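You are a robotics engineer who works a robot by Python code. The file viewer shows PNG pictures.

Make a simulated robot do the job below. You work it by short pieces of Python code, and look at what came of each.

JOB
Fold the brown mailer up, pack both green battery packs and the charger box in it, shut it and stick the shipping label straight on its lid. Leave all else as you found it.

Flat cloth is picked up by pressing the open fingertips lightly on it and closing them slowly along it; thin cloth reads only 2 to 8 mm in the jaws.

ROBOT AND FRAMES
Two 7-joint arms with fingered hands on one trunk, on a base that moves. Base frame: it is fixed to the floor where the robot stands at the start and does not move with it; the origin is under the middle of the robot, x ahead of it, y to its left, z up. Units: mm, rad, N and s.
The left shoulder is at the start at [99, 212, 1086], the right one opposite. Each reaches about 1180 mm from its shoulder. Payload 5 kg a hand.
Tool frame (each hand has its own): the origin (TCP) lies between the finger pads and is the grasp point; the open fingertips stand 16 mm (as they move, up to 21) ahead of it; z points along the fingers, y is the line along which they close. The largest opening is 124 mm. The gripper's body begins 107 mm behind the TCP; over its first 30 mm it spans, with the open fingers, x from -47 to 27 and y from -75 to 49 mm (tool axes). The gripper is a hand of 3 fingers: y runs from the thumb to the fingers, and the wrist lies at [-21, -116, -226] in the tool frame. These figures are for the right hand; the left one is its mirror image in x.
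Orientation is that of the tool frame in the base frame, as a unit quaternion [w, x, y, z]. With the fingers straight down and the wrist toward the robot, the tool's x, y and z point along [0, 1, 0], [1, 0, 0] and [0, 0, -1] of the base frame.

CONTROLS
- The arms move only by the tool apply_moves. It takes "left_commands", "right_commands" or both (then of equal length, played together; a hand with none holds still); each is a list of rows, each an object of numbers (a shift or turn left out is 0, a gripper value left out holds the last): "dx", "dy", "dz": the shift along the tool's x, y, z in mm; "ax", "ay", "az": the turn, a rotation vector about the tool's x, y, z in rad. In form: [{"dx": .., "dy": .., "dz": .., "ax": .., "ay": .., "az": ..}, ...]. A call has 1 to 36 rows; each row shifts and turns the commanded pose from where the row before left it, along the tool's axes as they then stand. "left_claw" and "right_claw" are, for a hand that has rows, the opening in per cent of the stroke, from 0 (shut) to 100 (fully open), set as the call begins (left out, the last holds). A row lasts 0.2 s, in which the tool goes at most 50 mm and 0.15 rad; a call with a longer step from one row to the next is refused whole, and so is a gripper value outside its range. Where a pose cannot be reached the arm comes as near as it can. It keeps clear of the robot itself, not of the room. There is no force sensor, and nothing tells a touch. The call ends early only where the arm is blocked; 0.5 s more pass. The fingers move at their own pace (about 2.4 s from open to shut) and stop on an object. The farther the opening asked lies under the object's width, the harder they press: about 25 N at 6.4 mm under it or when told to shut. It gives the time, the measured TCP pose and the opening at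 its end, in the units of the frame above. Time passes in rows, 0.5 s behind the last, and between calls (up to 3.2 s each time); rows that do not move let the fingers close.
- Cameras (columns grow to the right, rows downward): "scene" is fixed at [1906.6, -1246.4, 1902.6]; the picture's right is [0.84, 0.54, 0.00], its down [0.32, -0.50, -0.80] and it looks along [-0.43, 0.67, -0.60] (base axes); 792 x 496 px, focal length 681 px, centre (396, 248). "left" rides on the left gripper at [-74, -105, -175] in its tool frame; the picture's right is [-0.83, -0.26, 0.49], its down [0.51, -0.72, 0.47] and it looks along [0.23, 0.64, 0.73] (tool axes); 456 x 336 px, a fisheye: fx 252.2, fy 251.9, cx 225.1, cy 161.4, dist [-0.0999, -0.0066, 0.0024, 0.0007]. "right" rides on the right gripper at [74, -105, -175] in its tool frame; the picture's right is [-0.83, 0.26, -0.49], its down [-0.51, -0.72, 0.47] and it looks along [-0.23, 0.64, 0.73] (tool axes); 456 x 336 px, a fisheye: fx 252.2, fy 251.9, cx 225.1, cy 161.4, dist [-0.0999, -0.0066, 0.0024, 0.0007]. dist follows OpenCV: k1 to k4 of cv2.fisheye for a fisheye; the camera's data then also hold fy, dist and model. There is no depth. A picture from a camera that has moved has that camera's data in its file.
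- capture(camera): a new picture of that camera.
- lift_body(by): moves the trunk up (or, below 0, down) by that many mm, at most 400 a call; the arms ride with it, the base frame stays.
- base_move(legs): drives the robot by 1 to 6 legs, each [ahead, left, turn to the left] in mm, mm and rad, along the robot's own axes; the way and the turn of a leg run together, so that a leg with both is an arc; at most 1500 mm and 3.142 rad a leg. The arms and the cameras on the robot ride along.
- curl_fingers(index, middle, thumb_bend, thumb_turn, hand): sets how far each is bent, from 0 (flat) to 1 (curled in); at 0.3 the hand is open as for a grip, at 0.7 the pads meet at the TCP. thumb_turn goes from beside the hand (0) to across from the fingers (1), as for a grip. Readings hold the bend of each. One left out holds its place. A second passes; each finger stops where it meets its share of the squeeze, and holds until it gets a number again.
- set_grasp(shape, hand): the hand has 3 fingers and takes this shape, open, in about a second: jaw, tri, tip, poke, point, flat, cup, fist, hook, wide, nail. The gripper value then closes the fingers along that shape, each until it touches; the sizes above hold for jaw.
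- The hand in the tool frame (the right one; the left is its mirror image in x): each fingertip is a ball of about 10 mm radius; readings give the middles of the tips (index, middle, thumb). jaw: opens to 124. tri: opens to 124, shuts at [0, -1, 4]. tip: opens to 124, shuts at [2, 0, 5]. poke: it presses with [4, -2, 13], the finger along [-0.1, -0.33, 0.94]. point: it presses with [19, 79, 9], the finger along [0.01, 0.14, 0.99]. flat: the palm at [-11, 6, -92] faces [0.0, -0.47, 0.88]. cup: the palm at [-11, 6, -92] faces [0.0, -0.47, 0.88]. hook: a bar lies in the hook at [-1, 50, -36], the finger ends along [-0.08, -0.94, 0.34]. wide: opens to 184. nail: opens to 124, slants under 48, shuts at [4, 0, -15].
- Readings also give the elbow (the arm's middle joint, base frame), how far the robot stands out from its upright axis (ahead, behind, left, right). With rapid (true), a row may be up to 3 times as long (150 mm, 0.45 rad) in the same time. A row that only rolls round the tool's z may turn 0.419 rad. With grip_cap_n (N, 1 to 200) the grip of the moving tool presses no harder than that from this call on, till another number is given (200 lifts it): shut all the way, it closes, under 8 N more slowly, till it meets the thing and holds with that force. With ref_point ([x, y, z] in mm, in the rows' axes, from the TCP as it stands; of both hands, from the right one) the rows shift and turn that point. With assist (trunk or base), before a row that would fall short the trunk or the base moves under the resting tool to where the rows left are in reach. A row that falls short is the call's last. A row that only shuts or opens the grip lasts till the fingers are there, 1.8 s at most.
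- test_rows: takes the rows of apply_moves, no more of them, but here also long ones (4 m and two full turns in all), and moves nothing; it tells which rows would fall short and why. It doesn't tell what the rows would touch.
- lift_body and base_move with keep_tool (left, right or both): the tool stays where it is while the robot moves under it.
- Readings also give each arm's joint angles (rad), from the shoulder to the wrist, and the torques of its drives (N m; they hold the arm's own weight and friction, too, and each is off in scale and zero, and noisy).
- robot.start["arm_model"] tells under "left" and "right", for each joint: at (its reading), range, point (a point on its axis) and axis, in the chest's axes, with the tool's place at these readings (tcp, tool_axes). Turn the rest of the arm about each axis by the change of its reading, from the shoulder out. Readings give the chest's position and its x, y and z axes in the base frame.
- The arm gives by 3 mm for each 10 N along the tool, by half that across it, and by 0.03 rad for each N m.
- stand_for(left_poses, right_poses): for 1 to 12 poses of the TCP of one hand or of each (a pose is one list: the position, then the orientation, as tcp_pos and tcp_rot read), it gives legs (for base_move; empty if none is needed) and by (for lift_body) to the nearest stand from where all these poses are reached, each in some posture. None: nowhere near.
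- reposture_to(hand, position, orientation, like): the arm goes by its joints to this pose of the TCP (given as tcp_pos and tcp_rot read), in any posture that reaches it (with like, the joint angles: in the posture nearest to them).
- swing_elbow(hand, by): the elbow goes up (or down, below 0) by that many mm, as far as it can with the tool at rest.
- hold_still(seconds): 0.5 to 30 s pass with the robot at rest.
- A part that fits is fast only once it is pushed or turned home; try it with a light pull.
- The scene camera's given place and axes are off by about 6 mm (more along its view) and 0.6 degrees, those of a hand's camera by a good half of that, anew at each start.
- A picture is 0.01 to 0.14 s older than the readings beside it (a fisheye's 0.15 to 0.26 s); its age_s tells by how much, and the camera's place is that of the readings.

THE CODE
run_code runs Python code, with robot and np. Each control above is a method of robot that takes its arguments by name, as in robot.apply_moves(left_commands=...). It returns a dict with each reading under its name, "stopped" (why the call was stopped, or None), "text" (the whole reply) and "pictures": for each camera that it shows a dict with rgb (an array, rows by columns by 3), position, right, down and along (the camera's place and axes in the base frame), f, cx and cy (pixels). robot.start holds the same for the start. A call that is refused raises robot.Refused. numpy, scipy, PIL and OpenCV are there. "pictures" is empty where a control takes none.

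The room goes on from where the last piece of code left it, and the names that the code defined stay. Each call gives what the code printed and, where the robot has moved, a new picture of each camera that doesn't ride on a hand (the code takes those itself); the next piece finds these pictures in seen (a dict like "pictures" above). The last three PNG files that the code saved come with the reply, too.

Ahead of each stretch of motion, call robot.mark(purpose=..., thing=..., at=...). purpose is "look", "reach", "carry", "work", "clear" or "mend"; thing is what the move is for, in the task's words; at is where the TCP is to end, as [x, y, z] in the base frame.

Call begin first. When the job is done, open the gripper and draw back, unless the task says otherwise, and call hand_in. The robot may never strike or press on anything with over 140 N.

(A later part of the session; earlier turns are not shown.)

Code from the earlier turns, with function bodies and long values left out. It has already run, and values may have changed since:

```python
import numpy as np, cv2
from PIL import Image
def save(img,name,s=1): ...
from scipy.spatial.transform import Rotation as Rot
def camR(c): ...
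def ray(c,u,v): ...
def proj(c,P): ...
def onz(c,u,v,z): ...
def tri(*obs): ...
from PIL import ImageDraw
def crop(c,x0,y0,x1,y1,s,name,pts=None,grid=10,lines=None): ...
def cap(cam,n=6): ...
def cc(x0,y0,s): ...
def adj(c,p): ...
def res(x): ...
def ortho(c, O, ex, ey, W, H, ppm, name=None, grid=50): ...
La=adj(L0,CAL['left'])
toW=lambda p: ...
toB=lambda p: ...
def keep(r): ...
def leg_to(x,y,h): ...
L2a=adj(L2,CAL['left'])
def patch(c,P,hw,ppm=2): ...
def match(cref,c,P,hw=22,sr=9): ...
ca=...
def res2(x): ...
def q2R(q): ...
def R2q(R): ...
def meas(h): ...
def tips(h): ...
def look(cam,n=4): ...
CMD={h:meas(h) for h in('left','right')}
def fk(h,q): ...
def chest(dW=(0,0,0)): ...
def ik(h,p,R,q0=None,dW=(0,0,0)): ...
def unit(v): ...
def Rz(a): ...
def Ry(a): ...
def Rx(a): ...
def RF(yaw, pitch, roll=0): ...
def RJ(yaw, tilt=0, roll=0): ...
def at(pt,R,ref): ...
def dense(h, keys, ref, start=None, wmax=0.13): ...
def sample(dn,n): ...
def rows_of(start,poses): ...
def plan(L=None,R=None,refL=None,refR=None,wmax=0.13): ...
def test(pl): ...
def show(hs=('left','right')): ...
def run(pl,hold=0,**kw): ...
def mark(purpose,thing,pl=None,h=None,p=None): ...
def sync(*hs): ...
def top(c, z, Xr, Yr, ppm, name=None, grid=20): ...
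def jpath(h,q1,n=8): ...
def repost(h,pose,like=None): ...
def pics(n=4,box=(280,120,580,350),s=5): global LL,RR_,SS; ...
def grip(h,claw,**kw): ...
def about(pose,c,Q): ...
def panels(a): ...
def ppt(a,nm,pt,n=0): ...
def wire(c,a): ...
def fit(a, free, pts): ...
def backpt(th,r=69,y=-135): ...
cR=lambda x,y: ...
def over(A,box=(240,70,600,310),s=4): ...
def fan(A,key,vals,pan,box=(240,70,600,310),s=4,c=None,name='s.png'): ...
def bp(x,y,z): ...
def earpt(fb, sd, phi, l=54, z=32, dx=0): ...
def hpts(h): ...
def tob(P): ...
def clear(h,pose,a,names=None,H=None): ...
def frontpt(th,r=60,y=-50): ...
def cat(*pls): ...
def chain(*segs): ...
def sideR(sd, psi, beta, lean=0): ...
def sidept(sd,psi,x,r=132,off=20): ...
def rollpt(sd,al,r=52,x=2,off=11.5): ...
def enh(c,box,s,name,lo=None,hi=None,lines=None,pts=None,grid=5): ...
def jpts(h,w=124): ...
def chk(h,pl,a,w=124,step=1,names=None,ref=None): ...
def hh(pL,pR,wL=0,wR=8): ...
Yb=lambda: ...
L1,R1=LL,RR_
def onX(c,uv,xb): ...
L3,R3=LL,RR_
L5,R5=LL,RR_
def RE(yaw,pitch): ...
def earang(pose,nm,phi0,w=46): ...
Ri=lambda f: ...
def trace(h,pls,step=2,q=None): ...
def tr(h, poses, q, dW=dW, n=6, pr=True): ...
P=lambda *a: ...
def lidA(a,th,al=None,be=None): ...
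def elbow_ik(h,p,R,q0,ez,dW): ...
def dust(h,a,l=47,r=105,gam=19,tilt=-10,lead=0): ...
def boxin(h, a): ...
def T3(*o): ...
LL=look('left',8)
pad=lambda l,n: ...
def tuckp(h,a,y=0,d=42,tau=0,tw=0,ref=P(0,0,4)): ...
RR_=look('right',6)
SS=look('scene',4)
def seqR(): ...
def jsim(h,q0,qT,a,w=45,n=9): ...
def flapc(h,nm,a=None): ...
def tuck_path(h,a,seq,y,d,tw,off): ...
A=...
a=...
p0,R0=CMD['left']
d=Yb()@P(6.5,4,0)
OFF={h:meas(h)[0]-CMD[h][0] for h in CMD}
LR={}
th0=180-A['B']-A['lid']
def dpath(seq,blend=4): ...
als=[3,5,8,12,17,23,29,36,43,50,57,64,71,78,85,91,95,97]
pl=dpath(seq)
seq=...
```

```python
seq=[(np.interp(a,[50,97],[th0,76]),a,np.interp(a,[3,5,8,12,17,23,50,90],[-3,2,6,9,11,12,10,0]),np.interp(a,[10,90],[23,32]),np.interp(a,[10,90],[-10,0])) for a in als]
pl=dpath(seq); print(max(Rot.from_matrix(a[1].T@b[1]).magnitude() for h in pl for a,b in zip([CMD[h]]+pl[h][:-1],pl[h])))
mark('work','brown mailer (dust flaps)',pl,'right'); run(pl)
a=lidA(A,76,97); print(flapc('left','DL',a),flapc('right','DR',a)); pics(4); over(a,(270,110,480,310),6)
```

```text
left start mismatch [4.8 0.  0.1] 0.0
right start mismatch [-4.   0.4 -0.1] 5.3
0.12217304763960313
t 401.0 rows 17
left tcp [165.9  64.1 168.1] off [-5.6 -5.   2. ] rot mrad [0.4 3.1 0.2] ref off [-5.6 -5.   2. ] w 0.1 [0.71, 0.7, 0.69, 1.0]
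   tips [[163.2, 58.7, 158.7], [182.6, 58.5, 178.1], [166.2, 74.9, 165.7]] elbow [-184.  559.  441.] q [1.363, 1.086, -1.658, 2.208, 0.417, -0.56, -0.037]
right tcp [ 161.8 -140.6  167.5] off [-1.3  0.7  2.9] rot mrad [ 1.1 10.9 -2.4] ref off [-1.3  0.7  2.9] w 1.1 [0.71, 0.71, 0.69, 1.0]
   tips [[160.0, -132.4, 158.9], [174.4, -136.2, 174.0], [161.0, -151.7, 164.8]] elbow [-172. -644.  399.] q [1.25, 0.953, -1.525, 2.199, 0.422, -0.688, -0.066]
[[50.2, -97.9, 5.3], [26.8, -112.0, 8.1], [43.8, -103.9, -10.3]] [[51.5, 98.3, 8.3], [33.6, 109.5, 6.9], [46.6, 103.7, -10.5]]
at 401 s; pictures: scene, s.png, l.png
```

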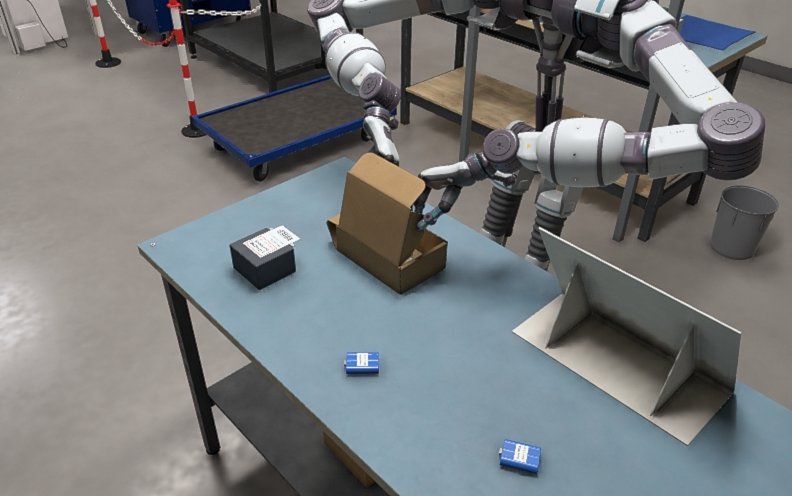

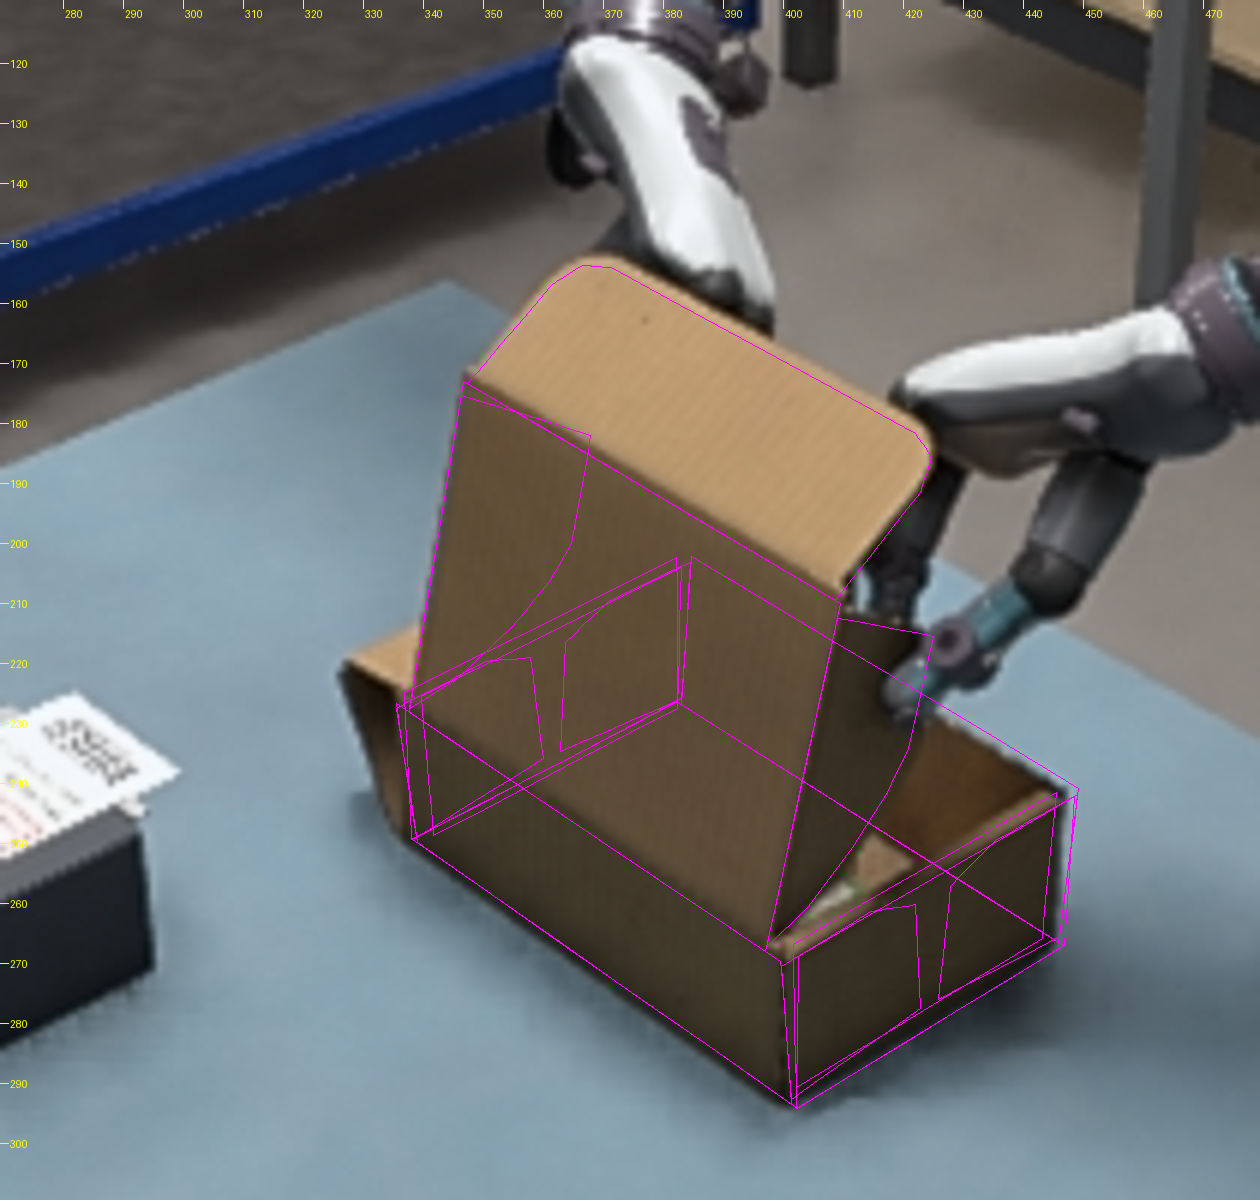

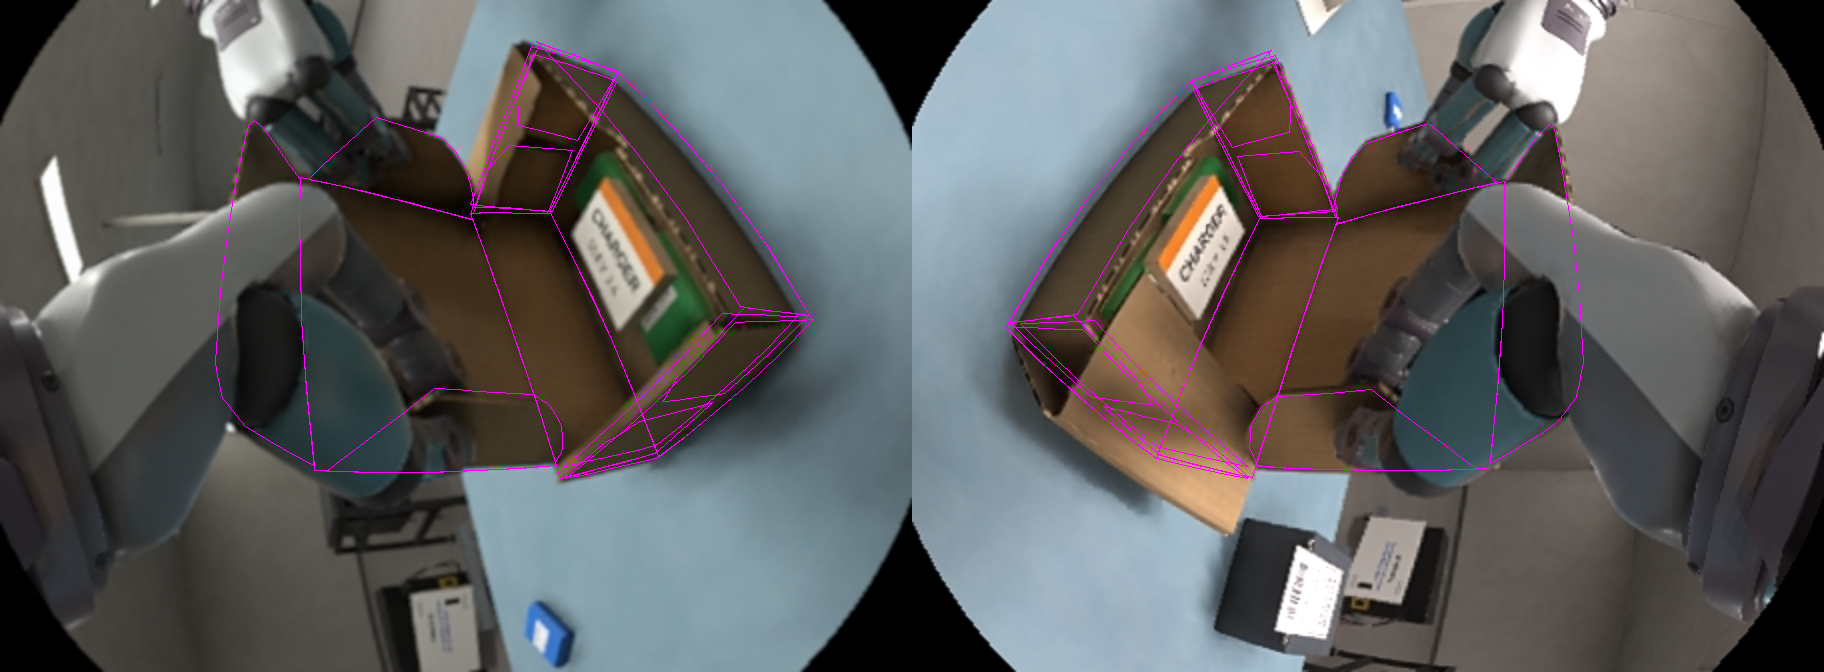

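```python
pics(10); A=lidA(A,76,97)
enh(LL,(215,5,345,135),9,'a.png',grid=10); enh(RR_,(30,110,190,280),7,'b.png',grid=10); enh(SS,(315,200,375,260),16,'s.png')
LL3,RR3,SS3=LL,RR_,SS
import os; os.remove('l.png')
```

```text
at 401 s; pictures: a.png, b.png, s.png
```

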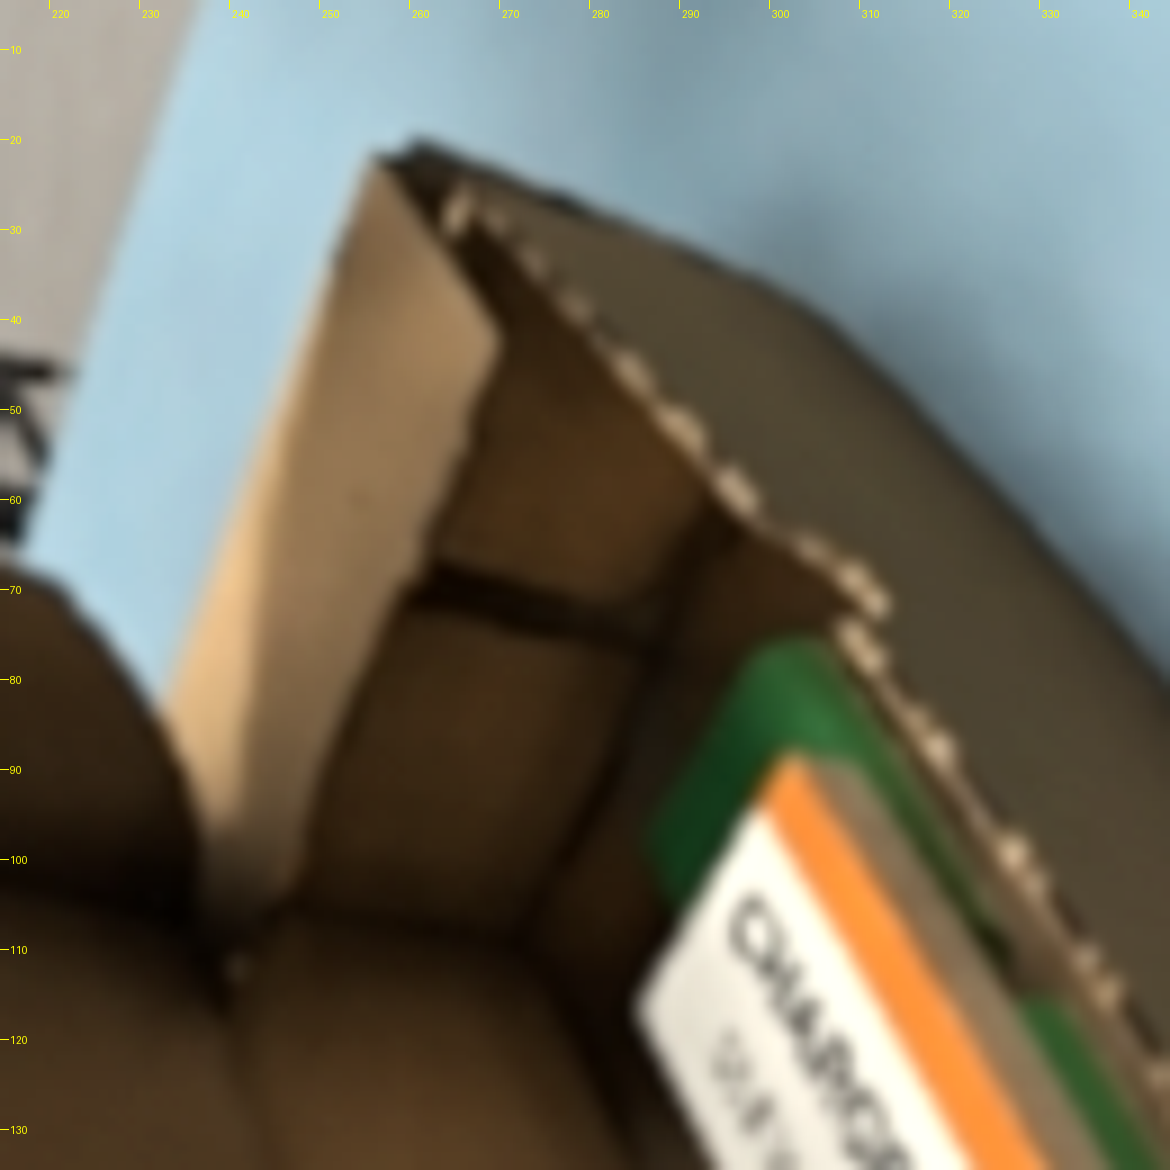

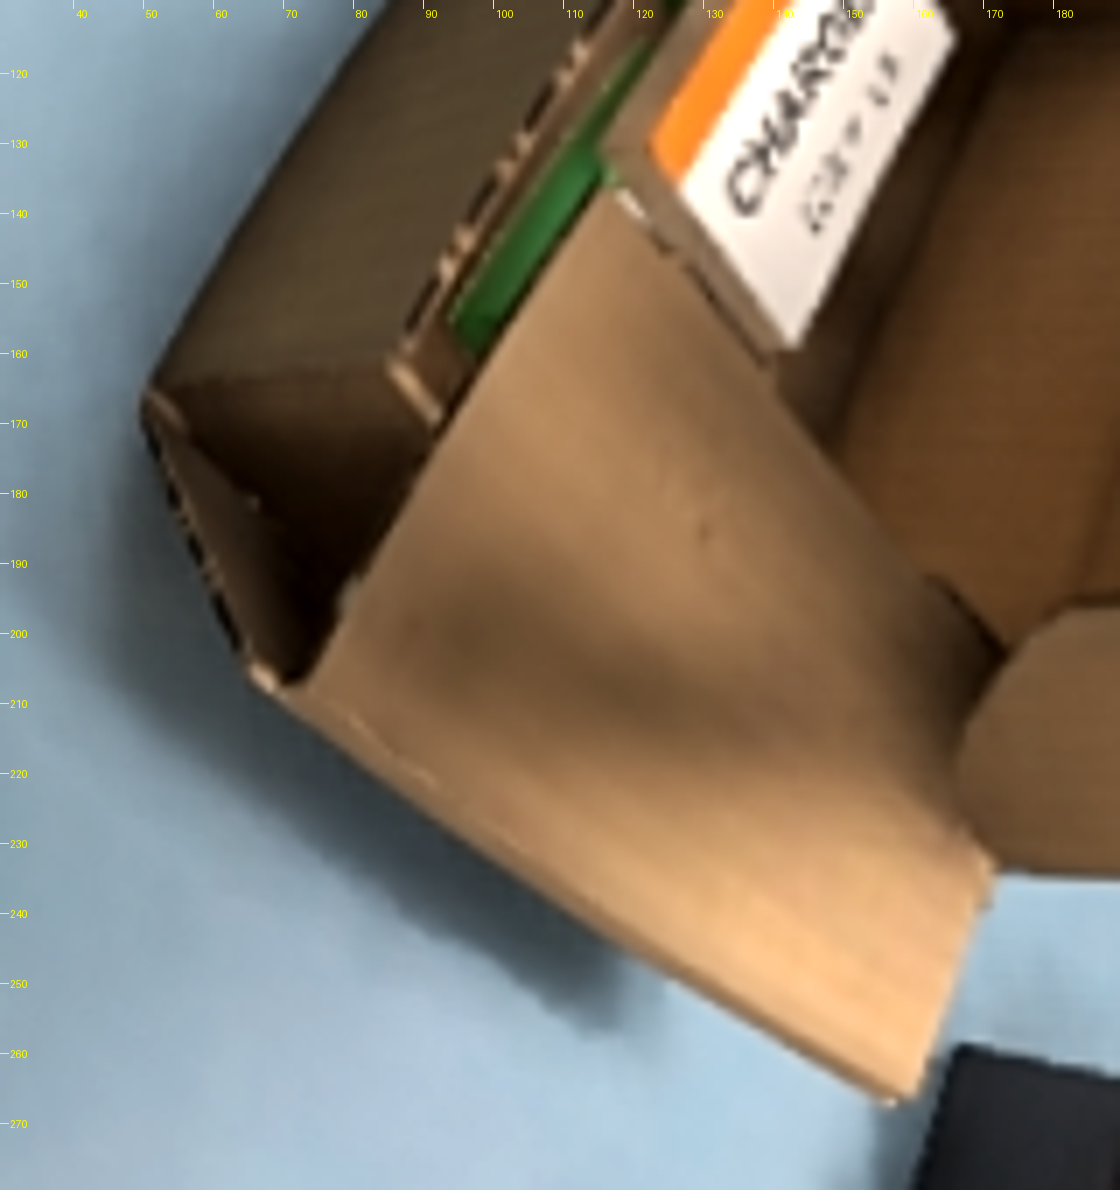

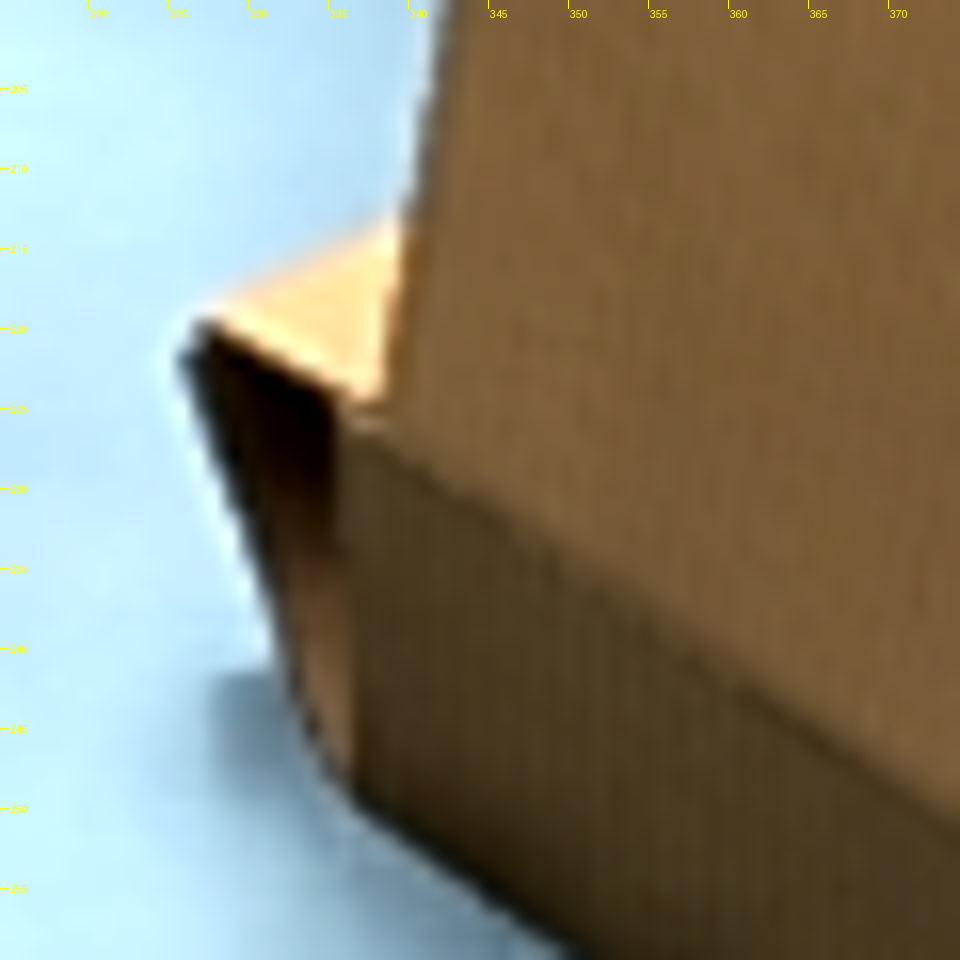

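```python
import linecache
ks_=sorted([k for k in linecache.cache if k.startswith('code')],key=lambda k:int(k[4:])); print(len(ks_),ks_[:3],ks_[-3:])
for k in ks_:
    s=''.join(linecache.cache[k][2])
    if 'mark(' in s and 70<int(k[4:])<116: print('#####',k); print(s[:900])
```

```text
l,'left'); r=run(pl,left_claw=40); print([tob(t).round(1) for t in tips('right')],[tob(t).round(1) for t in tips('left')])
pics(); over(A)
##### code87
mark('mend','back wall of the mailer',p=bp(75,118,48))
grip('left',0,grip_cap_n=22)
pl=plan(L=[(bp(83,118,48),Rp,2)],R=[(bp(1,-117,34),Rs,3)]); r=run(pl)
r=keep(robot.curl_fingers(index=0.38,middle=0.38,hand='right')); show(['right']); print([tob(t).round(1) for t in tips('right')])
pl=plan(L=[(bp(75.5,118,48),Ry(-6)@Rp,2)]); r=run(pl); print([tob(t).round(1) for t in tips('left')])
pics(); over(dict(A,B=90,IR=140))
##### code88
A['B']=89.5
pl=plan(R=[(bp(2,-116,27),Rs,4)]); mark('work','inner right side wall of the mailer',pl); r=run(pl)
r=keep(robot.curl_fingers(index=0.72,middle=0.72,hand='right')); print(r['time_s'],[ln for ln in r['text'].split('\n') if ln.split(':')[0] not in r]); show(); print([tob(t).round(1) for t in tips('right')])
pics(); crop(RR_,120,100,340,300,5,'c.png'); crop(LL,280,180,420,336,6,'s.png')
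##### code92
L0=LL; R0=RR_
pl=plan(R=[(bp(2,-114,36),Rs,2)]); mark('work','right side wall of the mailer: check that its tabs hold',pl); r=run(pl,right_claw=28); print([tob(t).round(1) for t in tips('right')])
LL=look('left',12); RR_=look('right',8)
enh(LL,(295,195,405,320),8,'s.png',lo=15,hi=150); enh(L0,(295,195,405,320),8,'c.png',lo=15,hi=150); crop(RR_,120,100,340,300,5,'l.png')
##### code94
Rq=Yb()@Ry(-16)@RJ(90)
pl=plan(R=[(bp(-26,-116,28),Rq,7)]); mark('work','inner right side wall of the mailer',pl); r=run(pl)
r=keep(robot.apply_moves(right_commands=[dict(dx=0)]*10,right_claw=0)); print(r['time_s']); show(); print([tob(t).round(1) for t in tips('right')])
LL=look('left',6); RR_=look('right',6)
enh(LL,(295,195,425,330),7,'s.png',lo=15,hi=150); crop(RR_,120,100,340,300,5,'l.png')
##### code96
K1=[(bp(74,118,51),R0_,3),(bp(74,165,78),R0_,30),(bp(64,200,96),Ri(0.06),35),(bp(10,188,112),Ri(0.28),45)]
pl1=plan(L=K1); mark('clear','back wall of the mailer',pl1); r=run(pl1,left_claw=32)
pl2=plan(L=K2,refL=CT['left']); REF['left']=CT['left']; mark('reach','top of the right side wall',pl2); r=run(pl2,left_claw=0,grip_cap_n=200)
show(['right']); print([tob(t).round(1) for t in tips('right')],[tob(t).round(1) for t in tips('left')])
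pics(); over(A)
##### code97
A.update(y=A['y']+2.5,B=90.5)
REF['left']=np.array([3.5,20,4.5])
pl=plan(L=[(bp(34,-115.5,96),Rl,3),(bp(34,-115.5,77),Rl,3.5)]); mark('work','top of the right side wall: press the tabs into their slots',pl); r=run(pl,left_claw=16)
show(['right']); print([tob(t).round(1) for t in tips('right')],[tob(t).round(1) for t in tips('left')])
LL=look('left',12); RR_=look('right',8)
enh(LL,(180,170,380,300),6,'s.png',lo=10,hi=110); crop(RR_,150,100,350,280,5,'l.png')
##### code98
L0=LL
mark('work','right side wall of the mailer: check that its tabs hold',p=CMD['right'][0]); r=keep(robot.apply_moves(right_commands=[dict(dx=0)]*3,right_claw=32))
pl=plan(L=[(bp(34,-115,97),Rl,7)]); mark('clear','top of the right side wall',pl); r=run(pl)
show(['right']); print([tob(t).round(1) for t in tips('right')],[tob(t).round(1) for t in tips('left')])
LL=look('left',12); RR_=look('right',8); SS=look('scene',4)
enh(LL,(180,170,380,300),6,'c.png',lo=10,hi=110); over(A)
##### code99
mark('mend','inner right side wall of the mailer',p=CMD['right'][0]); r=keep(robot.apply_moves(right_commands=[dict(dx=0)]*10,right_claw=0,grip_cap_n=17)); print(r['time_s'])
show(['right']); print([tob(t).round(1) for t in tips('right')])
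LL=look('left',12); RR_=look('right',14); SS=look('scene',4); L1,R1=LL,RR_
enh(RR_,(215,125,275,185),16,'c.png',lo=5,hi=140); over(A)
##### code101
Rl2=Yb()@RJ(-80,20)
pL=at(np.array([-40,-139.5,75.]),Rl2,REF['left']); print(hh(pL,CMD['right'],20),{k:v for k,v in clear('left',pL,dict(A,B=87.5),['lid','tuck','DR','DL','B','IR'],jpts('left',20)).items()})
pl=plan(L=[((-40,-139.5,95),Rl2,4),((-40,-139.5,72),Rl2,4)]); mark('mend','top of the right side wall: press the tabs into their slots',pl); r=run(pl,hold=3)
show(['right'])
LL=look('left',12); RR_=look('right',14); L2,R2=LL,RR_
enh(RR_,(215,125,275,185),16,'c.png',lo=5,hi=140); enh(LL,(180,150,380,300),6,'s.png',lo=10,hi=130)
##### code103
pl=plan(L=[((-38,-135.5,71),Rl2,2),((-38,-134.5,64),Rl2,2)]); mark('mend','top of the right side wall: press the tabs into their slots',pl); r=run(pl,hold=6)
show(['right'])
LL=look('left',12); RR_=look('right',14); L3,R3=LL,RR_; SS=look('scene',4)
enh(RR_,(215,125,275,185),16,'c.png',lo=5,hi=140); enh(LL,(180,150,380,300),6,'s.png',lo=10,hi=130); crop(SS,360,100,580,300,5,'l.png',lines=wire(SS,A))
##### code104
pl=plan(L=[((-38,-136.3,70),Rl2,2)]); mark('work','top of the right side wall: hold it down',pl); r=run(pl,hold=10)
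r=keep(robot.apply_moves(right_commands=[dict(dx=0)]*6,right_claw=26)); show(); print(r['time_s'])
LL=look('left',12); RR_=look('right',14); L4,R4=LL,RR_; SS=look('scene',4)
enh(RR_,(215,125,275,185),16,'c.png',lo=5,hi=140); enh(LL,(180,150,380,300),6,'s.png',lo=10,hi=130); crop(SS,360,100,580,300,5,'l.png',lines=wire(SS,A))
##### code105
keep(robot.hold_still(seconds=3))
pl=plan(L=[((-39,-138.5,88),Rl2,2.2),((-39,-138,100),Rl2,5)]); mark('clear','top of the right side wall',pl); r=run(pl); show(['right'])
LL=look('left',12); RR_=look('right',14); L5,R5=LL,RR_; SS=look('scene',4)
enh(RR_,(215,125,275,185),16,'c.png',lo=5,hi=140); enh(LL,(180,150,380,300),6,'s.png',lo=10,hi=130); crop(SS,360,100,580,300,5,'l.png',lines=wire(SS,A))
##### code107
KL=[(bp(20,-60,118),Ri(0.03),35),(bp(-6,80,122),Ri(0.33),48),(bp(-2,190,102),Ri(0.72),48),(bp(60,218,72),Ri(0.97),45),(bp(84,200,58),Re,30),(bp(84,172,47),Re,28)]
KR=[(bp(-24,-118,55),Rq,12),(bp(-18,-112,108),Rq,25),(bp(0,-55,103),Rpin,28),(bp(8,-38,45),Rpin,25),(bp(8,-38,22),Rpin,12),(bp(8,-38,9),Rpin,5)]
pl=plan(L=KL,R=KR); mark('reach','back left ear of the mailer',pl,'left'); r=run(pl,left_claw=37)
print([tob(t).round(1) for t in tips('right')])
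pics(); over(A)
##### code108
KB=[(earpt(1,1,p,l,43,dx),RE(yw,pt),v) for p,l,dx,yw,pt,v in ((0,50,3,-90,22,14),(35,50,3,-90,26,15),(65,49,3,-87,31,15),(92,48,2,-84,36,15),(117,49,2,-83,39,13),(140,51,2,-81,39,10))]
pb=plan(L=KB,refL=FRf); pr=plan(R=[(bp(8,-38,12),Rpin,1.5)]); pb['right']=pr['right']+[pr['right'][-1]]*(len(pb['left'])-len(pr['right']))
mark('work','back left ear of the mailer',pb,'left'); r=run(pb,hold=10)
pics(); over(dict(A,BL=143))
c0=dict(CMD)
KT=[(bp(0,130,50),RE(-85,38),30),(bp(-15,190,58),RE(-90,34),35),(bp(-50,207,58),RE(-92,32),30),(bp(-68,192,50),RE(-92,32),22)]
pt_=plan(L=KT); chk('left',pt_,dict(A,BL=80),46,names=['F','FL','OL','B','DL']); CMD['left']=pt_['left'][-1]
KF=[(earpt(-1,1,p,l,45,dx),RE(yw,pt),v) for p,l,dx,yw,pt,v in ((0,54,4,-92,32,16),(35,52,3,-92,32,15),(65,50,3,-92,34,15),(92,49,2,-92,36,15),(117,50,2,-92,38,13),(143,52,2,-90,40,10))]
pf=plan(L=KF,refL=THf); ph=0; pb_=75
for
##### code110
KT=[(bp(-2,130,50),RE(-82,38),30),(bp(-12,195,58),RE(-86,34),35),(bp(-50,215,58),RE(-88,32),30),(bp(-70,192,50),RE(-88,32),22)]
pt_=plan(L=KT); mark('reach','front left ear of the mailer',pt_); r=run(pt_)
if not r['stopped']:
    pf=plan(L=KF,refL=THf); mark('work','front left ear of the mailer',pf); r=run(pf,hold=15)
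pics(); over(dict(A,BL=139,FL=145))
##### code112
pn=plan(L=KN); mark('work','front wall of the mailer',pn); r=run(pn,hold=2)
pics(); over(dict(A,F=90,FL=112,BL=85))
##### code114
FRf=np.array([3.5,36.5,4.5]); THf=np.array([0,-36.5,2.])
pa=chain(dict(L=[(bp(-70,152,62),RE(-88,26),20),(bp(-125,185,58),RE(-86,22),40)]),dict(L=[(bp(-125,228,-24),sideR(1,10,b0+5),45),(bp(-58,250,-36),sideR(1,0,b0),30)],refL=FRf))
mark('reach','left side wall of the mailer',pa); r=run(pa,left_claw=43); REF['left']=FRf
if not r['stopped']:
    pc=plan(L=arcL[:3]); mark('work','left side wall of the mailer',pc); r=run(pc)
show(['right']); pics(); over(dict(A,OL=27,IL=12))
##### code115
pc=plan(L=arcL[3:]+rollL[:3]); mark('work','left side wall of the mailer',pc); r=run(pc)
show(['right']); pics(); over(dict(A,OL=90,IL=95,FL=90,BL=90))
at 401 s; pictures: none, as the robot has not moved
```

```python
pcs={k:v for k,v in globals().items() if isinstance(v,dict) and 'rgb' in v}
seenid={}; 
for k,v in pcs.items(): seenid.setdefault(id(v),[]).append(k)
print([(n,pcs[n[0]]['rgb'].shape[1],toW(pcs[n[0]]['position']).round().tolist()) for n in seenid.values()])
hand=[n for n in seenid.values() if pcs[n[0]]['rgb'].shape[1]==456]
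W_=6; ims=[]
for n in hand:
    im=Image.fromarray(pcs[n[0]]['rgb']).resize((304,224)); ImageDraw.Draw(im).text((4,4),','.join(n),fill=(255,255,0)); ims.append(np.array(im))
while len(ims)%W_: ims.append(np.zeros_like(ims[0]))
Image.fromarray(np.vstack([np.hstack(ims[i:i+W_]) for i in range(0,len(ims),W_)])).save('t.png')
import glob; print(glob.glob('*'))
```

```text
[(['sc'], 792, [1094.0, 952.0, 1053.0]), (['L'], 456, [83.0, -608.0, 421.0]), (['S0'], 792, [1094.0, 952.0, 1053.0]), (['L0'], 456, [-167.0, 27.0, 182.0]), (['Sa'], 792, [1095.0, 954.0, 1055.0]), (['La'], 456, [83.0, -606.0, 418.0]), (['Ra'], 456, [520.0, -708.0, 386.0]), (['L1'], 456, [-164.0, 25.0, 196.0]), (['R1'], 456, [-219.0, -261.0, 179.0]), (['L2'], 456, [-151.0, 23.0, 207.0]), (['R2'], 456, [-221.0, -260.0, 176.0]), (['L2a'], 456, [-112.0, 47.0, 618.0]), (['L2b'], 456, [-112.0, 47.0, 618.0]), (['ca'], 456, [-325.0, -349.0, 588.0]), (['L3'], 456, [-150.0, 29.0, 204.0]), (['R3'], 456, [-221.0, -259.0, 178.0]), (['S3'], 792, [1095.0, 954.0, 1055.0]), (['LL', 'LL3'], 456, [-20.0, 152.0, 232.0]), (['RR_', 'RR3'], 456, [-31.0, -228.0, 237.0]), (['SS', 'SS3'], 792, [1095.0, 954.0, 1055.0]), (['L4'], 456, [-150.0, 25.0, 208.0]), (['R4'], 456, [-219.0, -261.0, 178.0]), (['L5'], 456, [-149.0, 23.0, 225.0]), (['R5'], 456, [-218.0, -260.0, 177.0]), (['LL0'], 456, [30.0, 313.0, 433.0]), (['RR0'], 456, [-118.0, -403.0, 308.0]), (['SS0'], 792, [1095.0, 954.0, 1055.0]), (['LL1'], 456, [286.0, 311.0, 434.0]), (['RR1'], 456, [137.0, -406.0, 309.0]), (['SS1'], 792, [1095.0, 954.0, 1055.0]), (['RR2'], 456, [427.0, -257.0, 247.0])]
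['full.png', 'now.json', 'r.png', 't.png', 'a.png', 'c.png', 's.png', 'printed.txt', 'pics', 'b.png']
at 401 s; pictures: t.png
```

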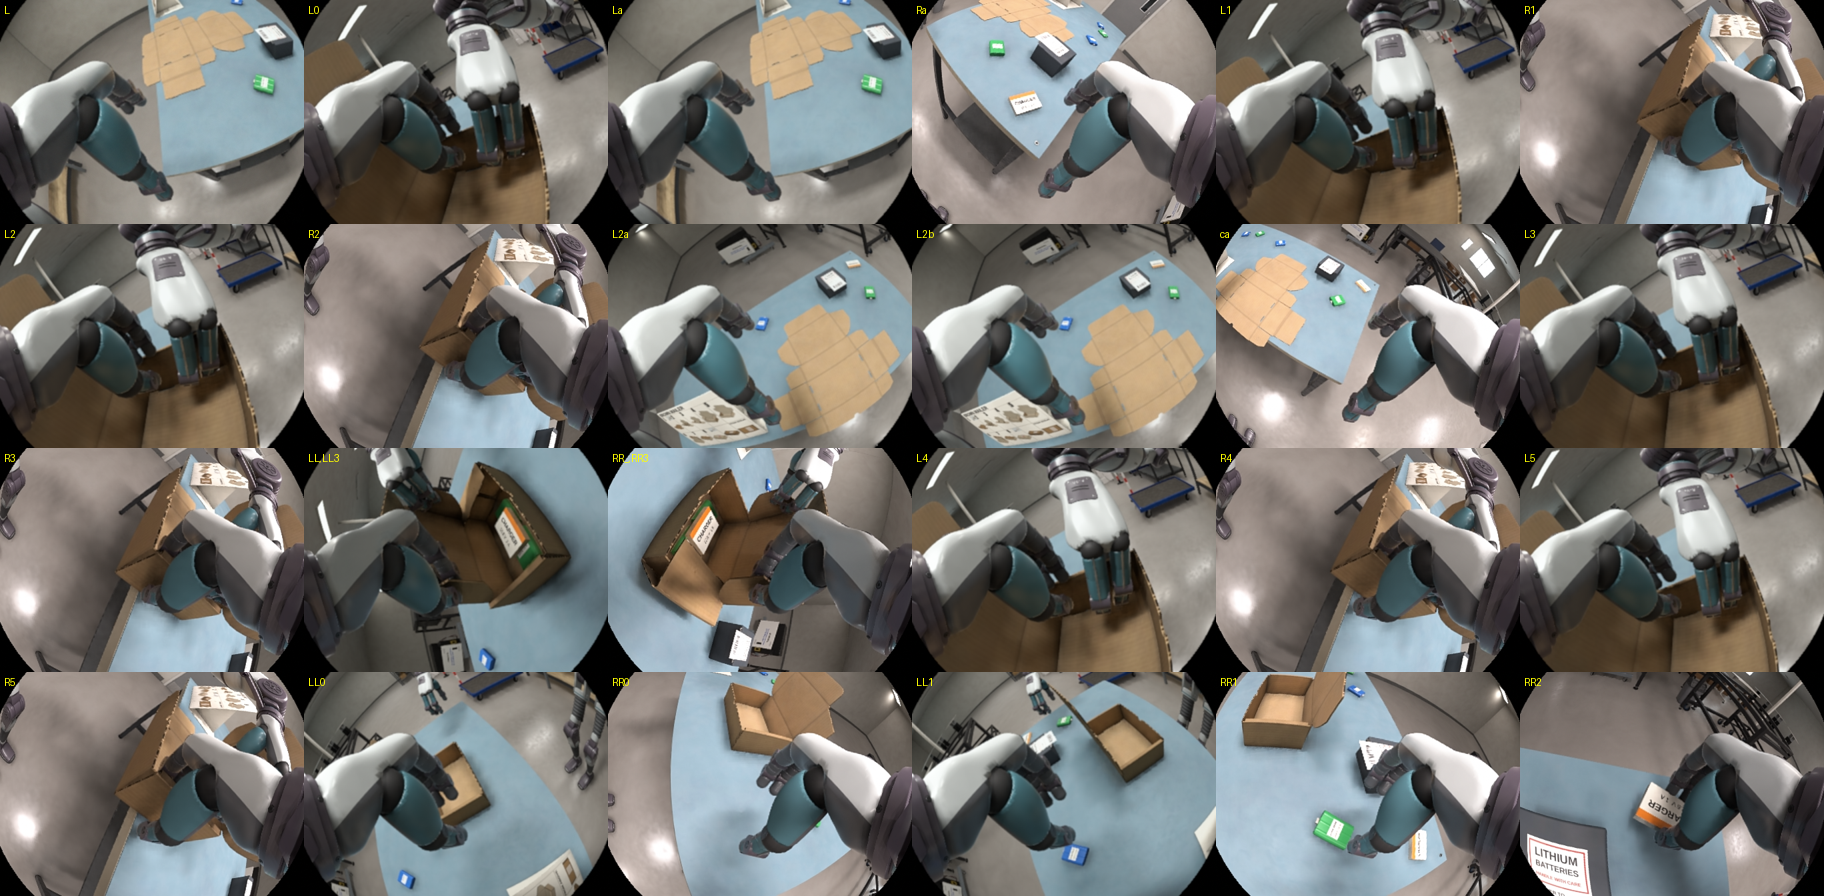

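```python
enh(La,(205,20,345,160),8,'a.png',grid=10); enh(L2a,(260,150,450,320),7,'b.png',grid=10); enh(ca,(0,40,170,200),7,'c.png',grid=10)
```

```text
at 401 s; pictures: a.png, b.png, c.png
```

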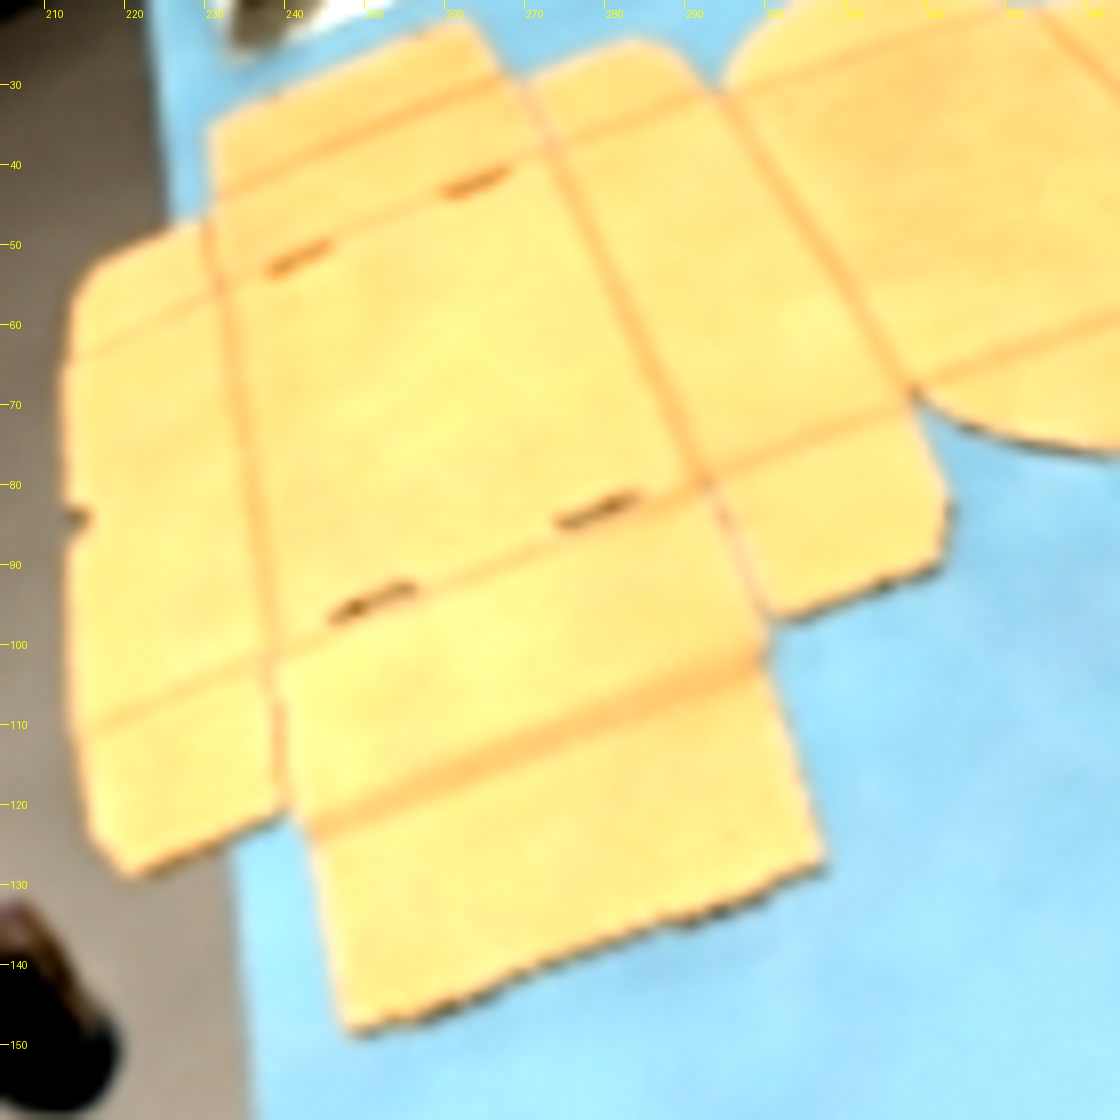

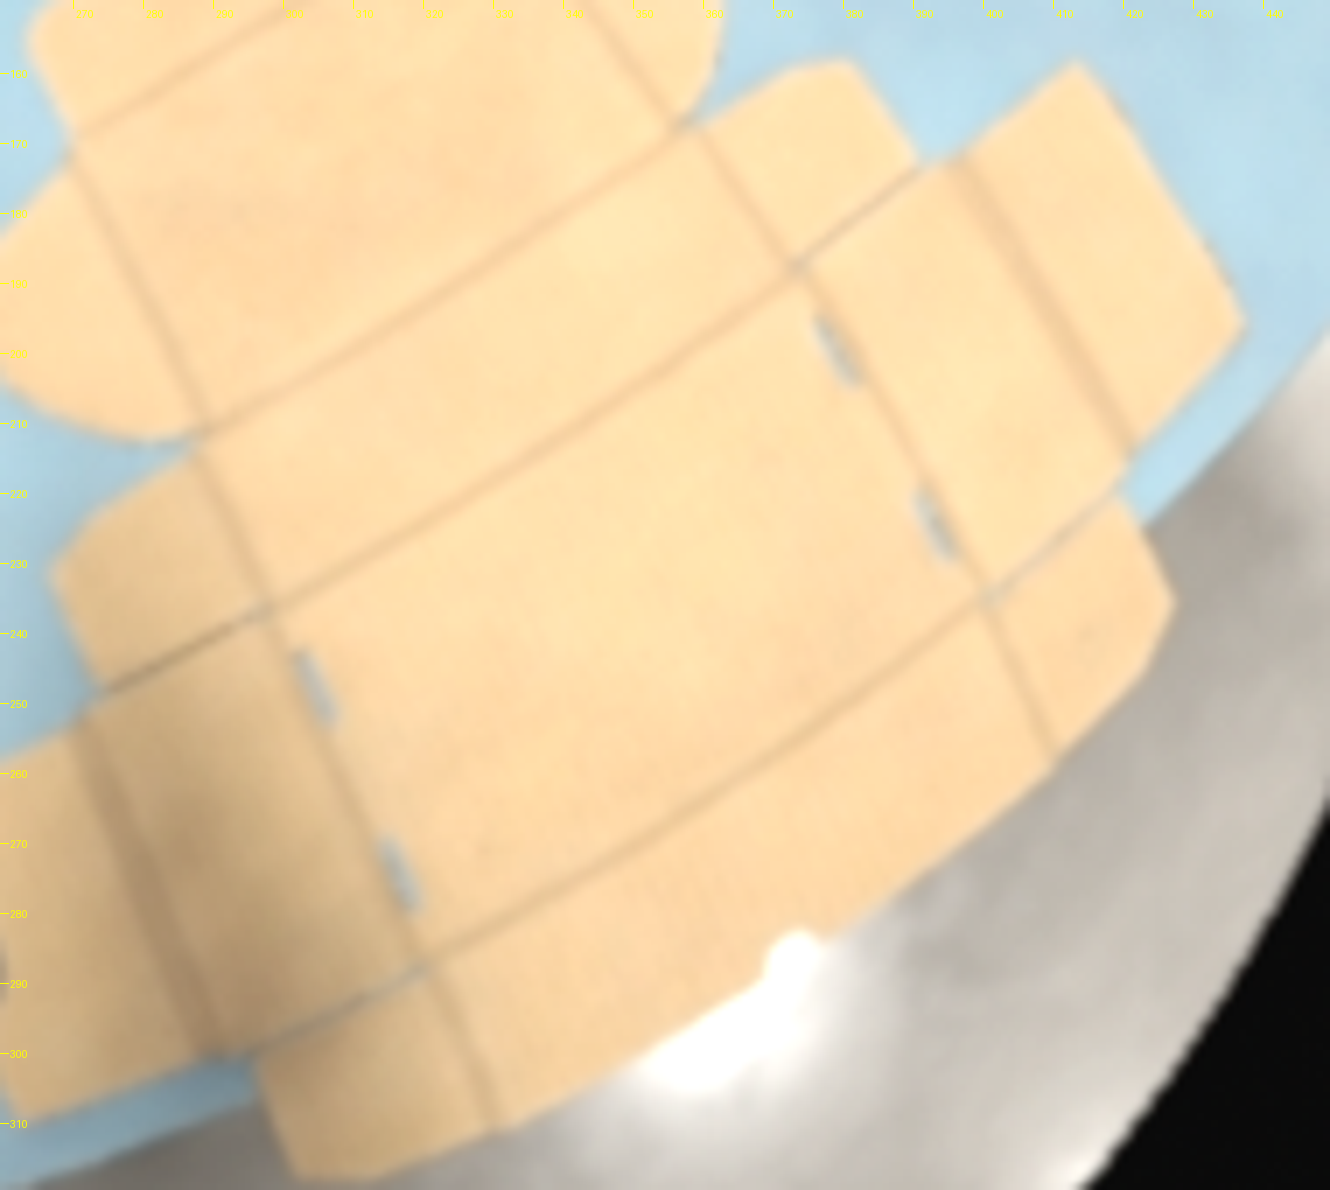

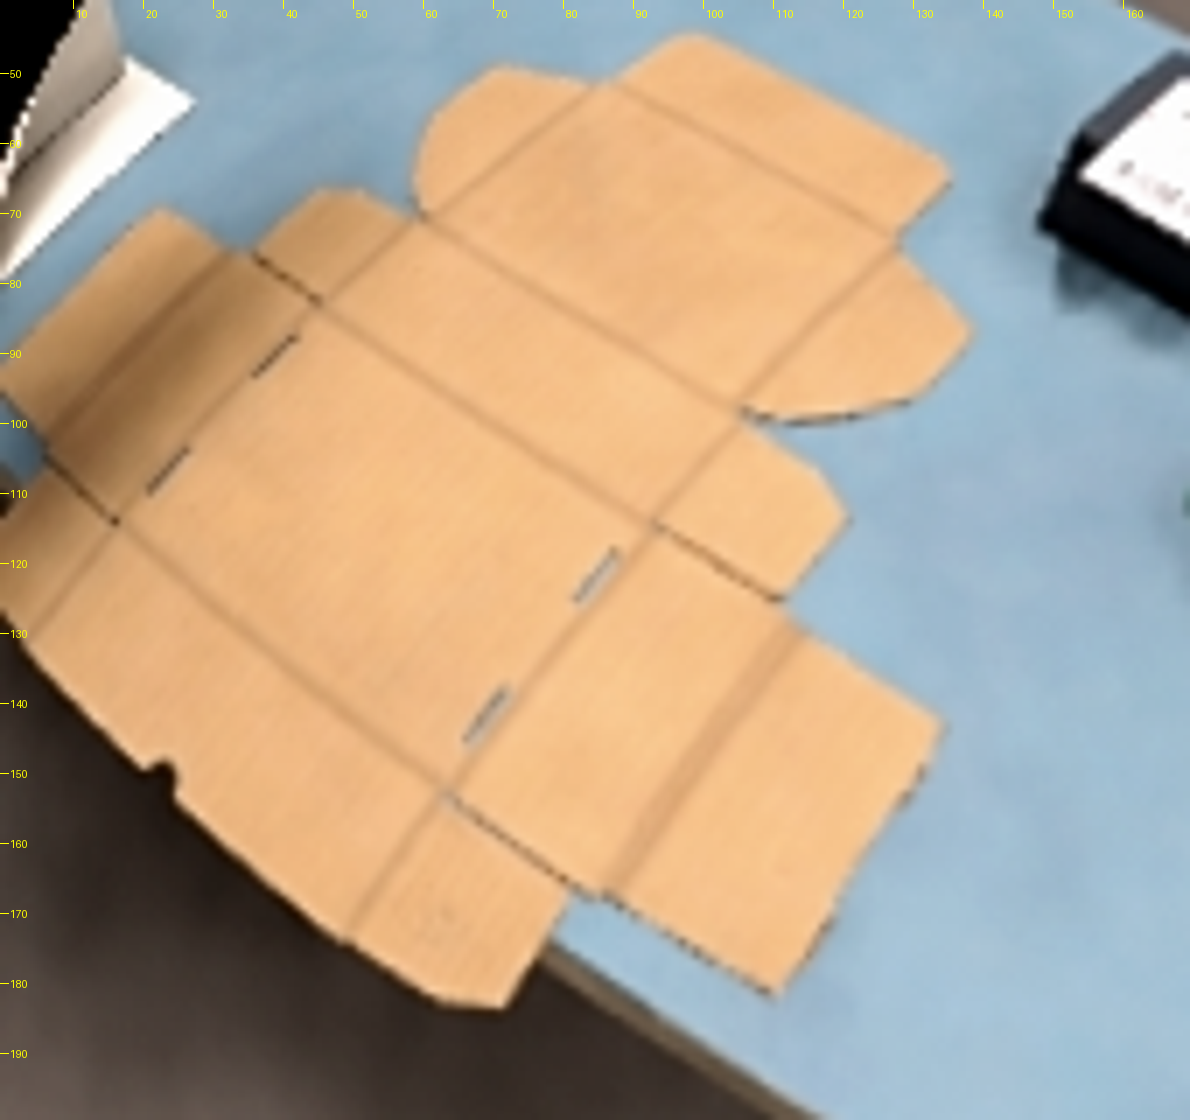

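```python
def enh2(c,box,s,lo=None,hi=None):
    enh(c,box,s,'_x.png',lo,hi,grid=10); a=np.array(Image.open('_x.png')); os.remove('_x.png'); return a
Image.fromarray(np.hstack([enh2(c,(205,120,275,200),7,5,150) for c in(R1,R3,R5)])).save('a.png')
Image.fromarray(np.vstack([enh2(c,(190,185,380,275),7,8,110) for c in(L3,L5)])).save('b.png')
enh(RR3,(120,15,220,120),10,'c.png',grid=10)
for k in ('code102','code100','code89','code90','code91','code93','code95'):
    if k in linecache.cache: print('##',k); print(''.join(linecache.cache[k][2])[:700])
```

```text
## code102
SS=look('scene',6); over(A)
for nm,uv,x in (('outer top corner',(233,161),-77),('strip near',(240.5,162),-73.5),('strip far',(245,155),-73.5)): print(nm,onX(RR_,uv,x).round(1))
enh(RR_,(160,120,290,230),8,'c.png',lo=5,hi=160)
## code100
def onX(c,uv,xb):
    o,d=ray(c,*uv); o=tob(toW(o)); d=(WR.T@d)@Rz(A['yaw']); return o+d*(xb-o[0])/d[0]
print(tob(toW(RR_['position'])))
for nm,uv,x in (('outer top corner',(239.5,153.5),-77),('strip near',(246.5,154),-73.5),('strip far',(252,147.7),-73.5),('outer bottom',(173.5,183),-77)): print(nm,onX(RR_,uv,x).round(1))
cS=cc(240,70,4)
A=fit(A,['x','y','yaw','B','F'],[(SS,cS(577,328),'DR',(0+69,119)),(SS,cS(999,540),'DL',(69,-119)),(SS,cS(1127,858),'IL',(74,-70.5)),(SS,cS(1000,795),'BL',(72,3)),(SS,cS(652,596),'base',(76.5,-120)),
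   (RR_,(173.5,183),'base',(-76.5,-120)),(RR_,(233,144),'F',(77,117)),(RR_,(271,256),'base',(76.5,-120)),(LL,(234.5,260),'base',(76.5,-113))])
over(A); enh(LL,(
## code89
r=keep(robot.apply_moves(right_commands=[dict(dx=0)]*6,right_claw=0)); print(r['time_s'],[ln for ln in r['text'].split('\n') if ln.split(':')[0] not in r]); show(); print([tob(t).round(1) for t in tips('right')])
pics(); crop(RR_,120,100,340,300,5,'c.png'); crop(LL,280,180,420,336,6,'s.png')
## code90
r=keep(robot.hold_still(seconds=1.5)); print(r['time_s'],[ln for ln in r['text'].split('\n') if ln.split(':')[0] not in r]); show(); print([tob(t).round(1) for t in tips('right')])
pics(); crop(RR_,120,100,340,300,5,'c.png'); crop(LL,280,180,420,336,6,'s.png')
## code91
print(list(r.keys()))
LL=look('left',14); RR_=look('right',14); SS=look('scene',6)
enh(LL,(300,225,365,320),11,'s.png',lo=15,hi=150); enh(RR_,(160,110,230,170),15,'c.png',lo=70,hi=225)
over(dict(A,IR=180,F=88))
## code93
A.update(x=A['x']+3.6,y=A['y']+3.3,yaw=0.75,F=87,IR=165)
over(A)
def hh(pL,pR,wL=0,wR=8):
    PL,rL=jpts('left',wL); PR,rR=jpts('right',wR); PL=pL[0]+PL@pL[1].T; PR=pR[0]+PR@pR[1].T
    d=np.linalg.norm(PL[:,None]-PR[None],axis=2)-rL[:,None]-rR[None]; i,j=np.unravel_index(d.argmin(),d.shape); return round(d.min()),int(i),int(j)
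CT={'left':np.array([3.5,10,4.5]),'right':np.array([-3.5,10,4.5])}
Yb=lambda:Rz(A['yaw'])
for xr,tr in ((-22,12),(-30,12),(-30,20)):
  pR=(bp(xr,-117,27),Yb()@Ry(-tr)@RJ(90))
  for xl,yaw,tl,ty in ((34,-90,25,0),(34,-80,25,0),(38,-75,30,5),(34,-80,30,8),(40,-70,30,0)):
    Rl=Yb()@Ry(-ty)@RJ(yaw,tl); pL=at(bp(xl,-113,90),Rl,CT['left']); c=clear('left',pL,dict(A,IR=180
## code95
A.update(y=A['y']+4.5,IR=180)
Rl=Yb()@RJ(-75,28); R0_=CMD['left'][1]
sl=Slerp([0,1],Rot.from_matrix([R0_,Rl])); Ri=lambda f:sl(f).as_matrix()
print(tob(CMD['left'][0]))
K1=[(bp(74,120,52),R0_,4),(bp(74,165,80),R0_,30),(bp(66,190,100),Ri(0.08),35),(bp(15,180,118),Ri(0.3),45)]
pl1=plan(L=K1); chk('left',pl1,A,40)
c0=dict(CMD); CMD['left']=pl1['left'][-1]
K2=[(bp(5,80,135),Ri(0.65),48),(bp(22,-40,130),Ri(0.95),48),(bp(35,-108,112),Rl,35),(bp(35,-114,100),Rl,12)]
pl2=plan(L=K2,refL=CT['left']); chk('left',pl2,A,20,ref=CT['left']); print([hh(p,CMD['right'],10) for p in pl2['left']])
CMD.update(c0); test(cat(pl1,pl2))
at 401 s; pictures: a.png, b.png, c.png
```

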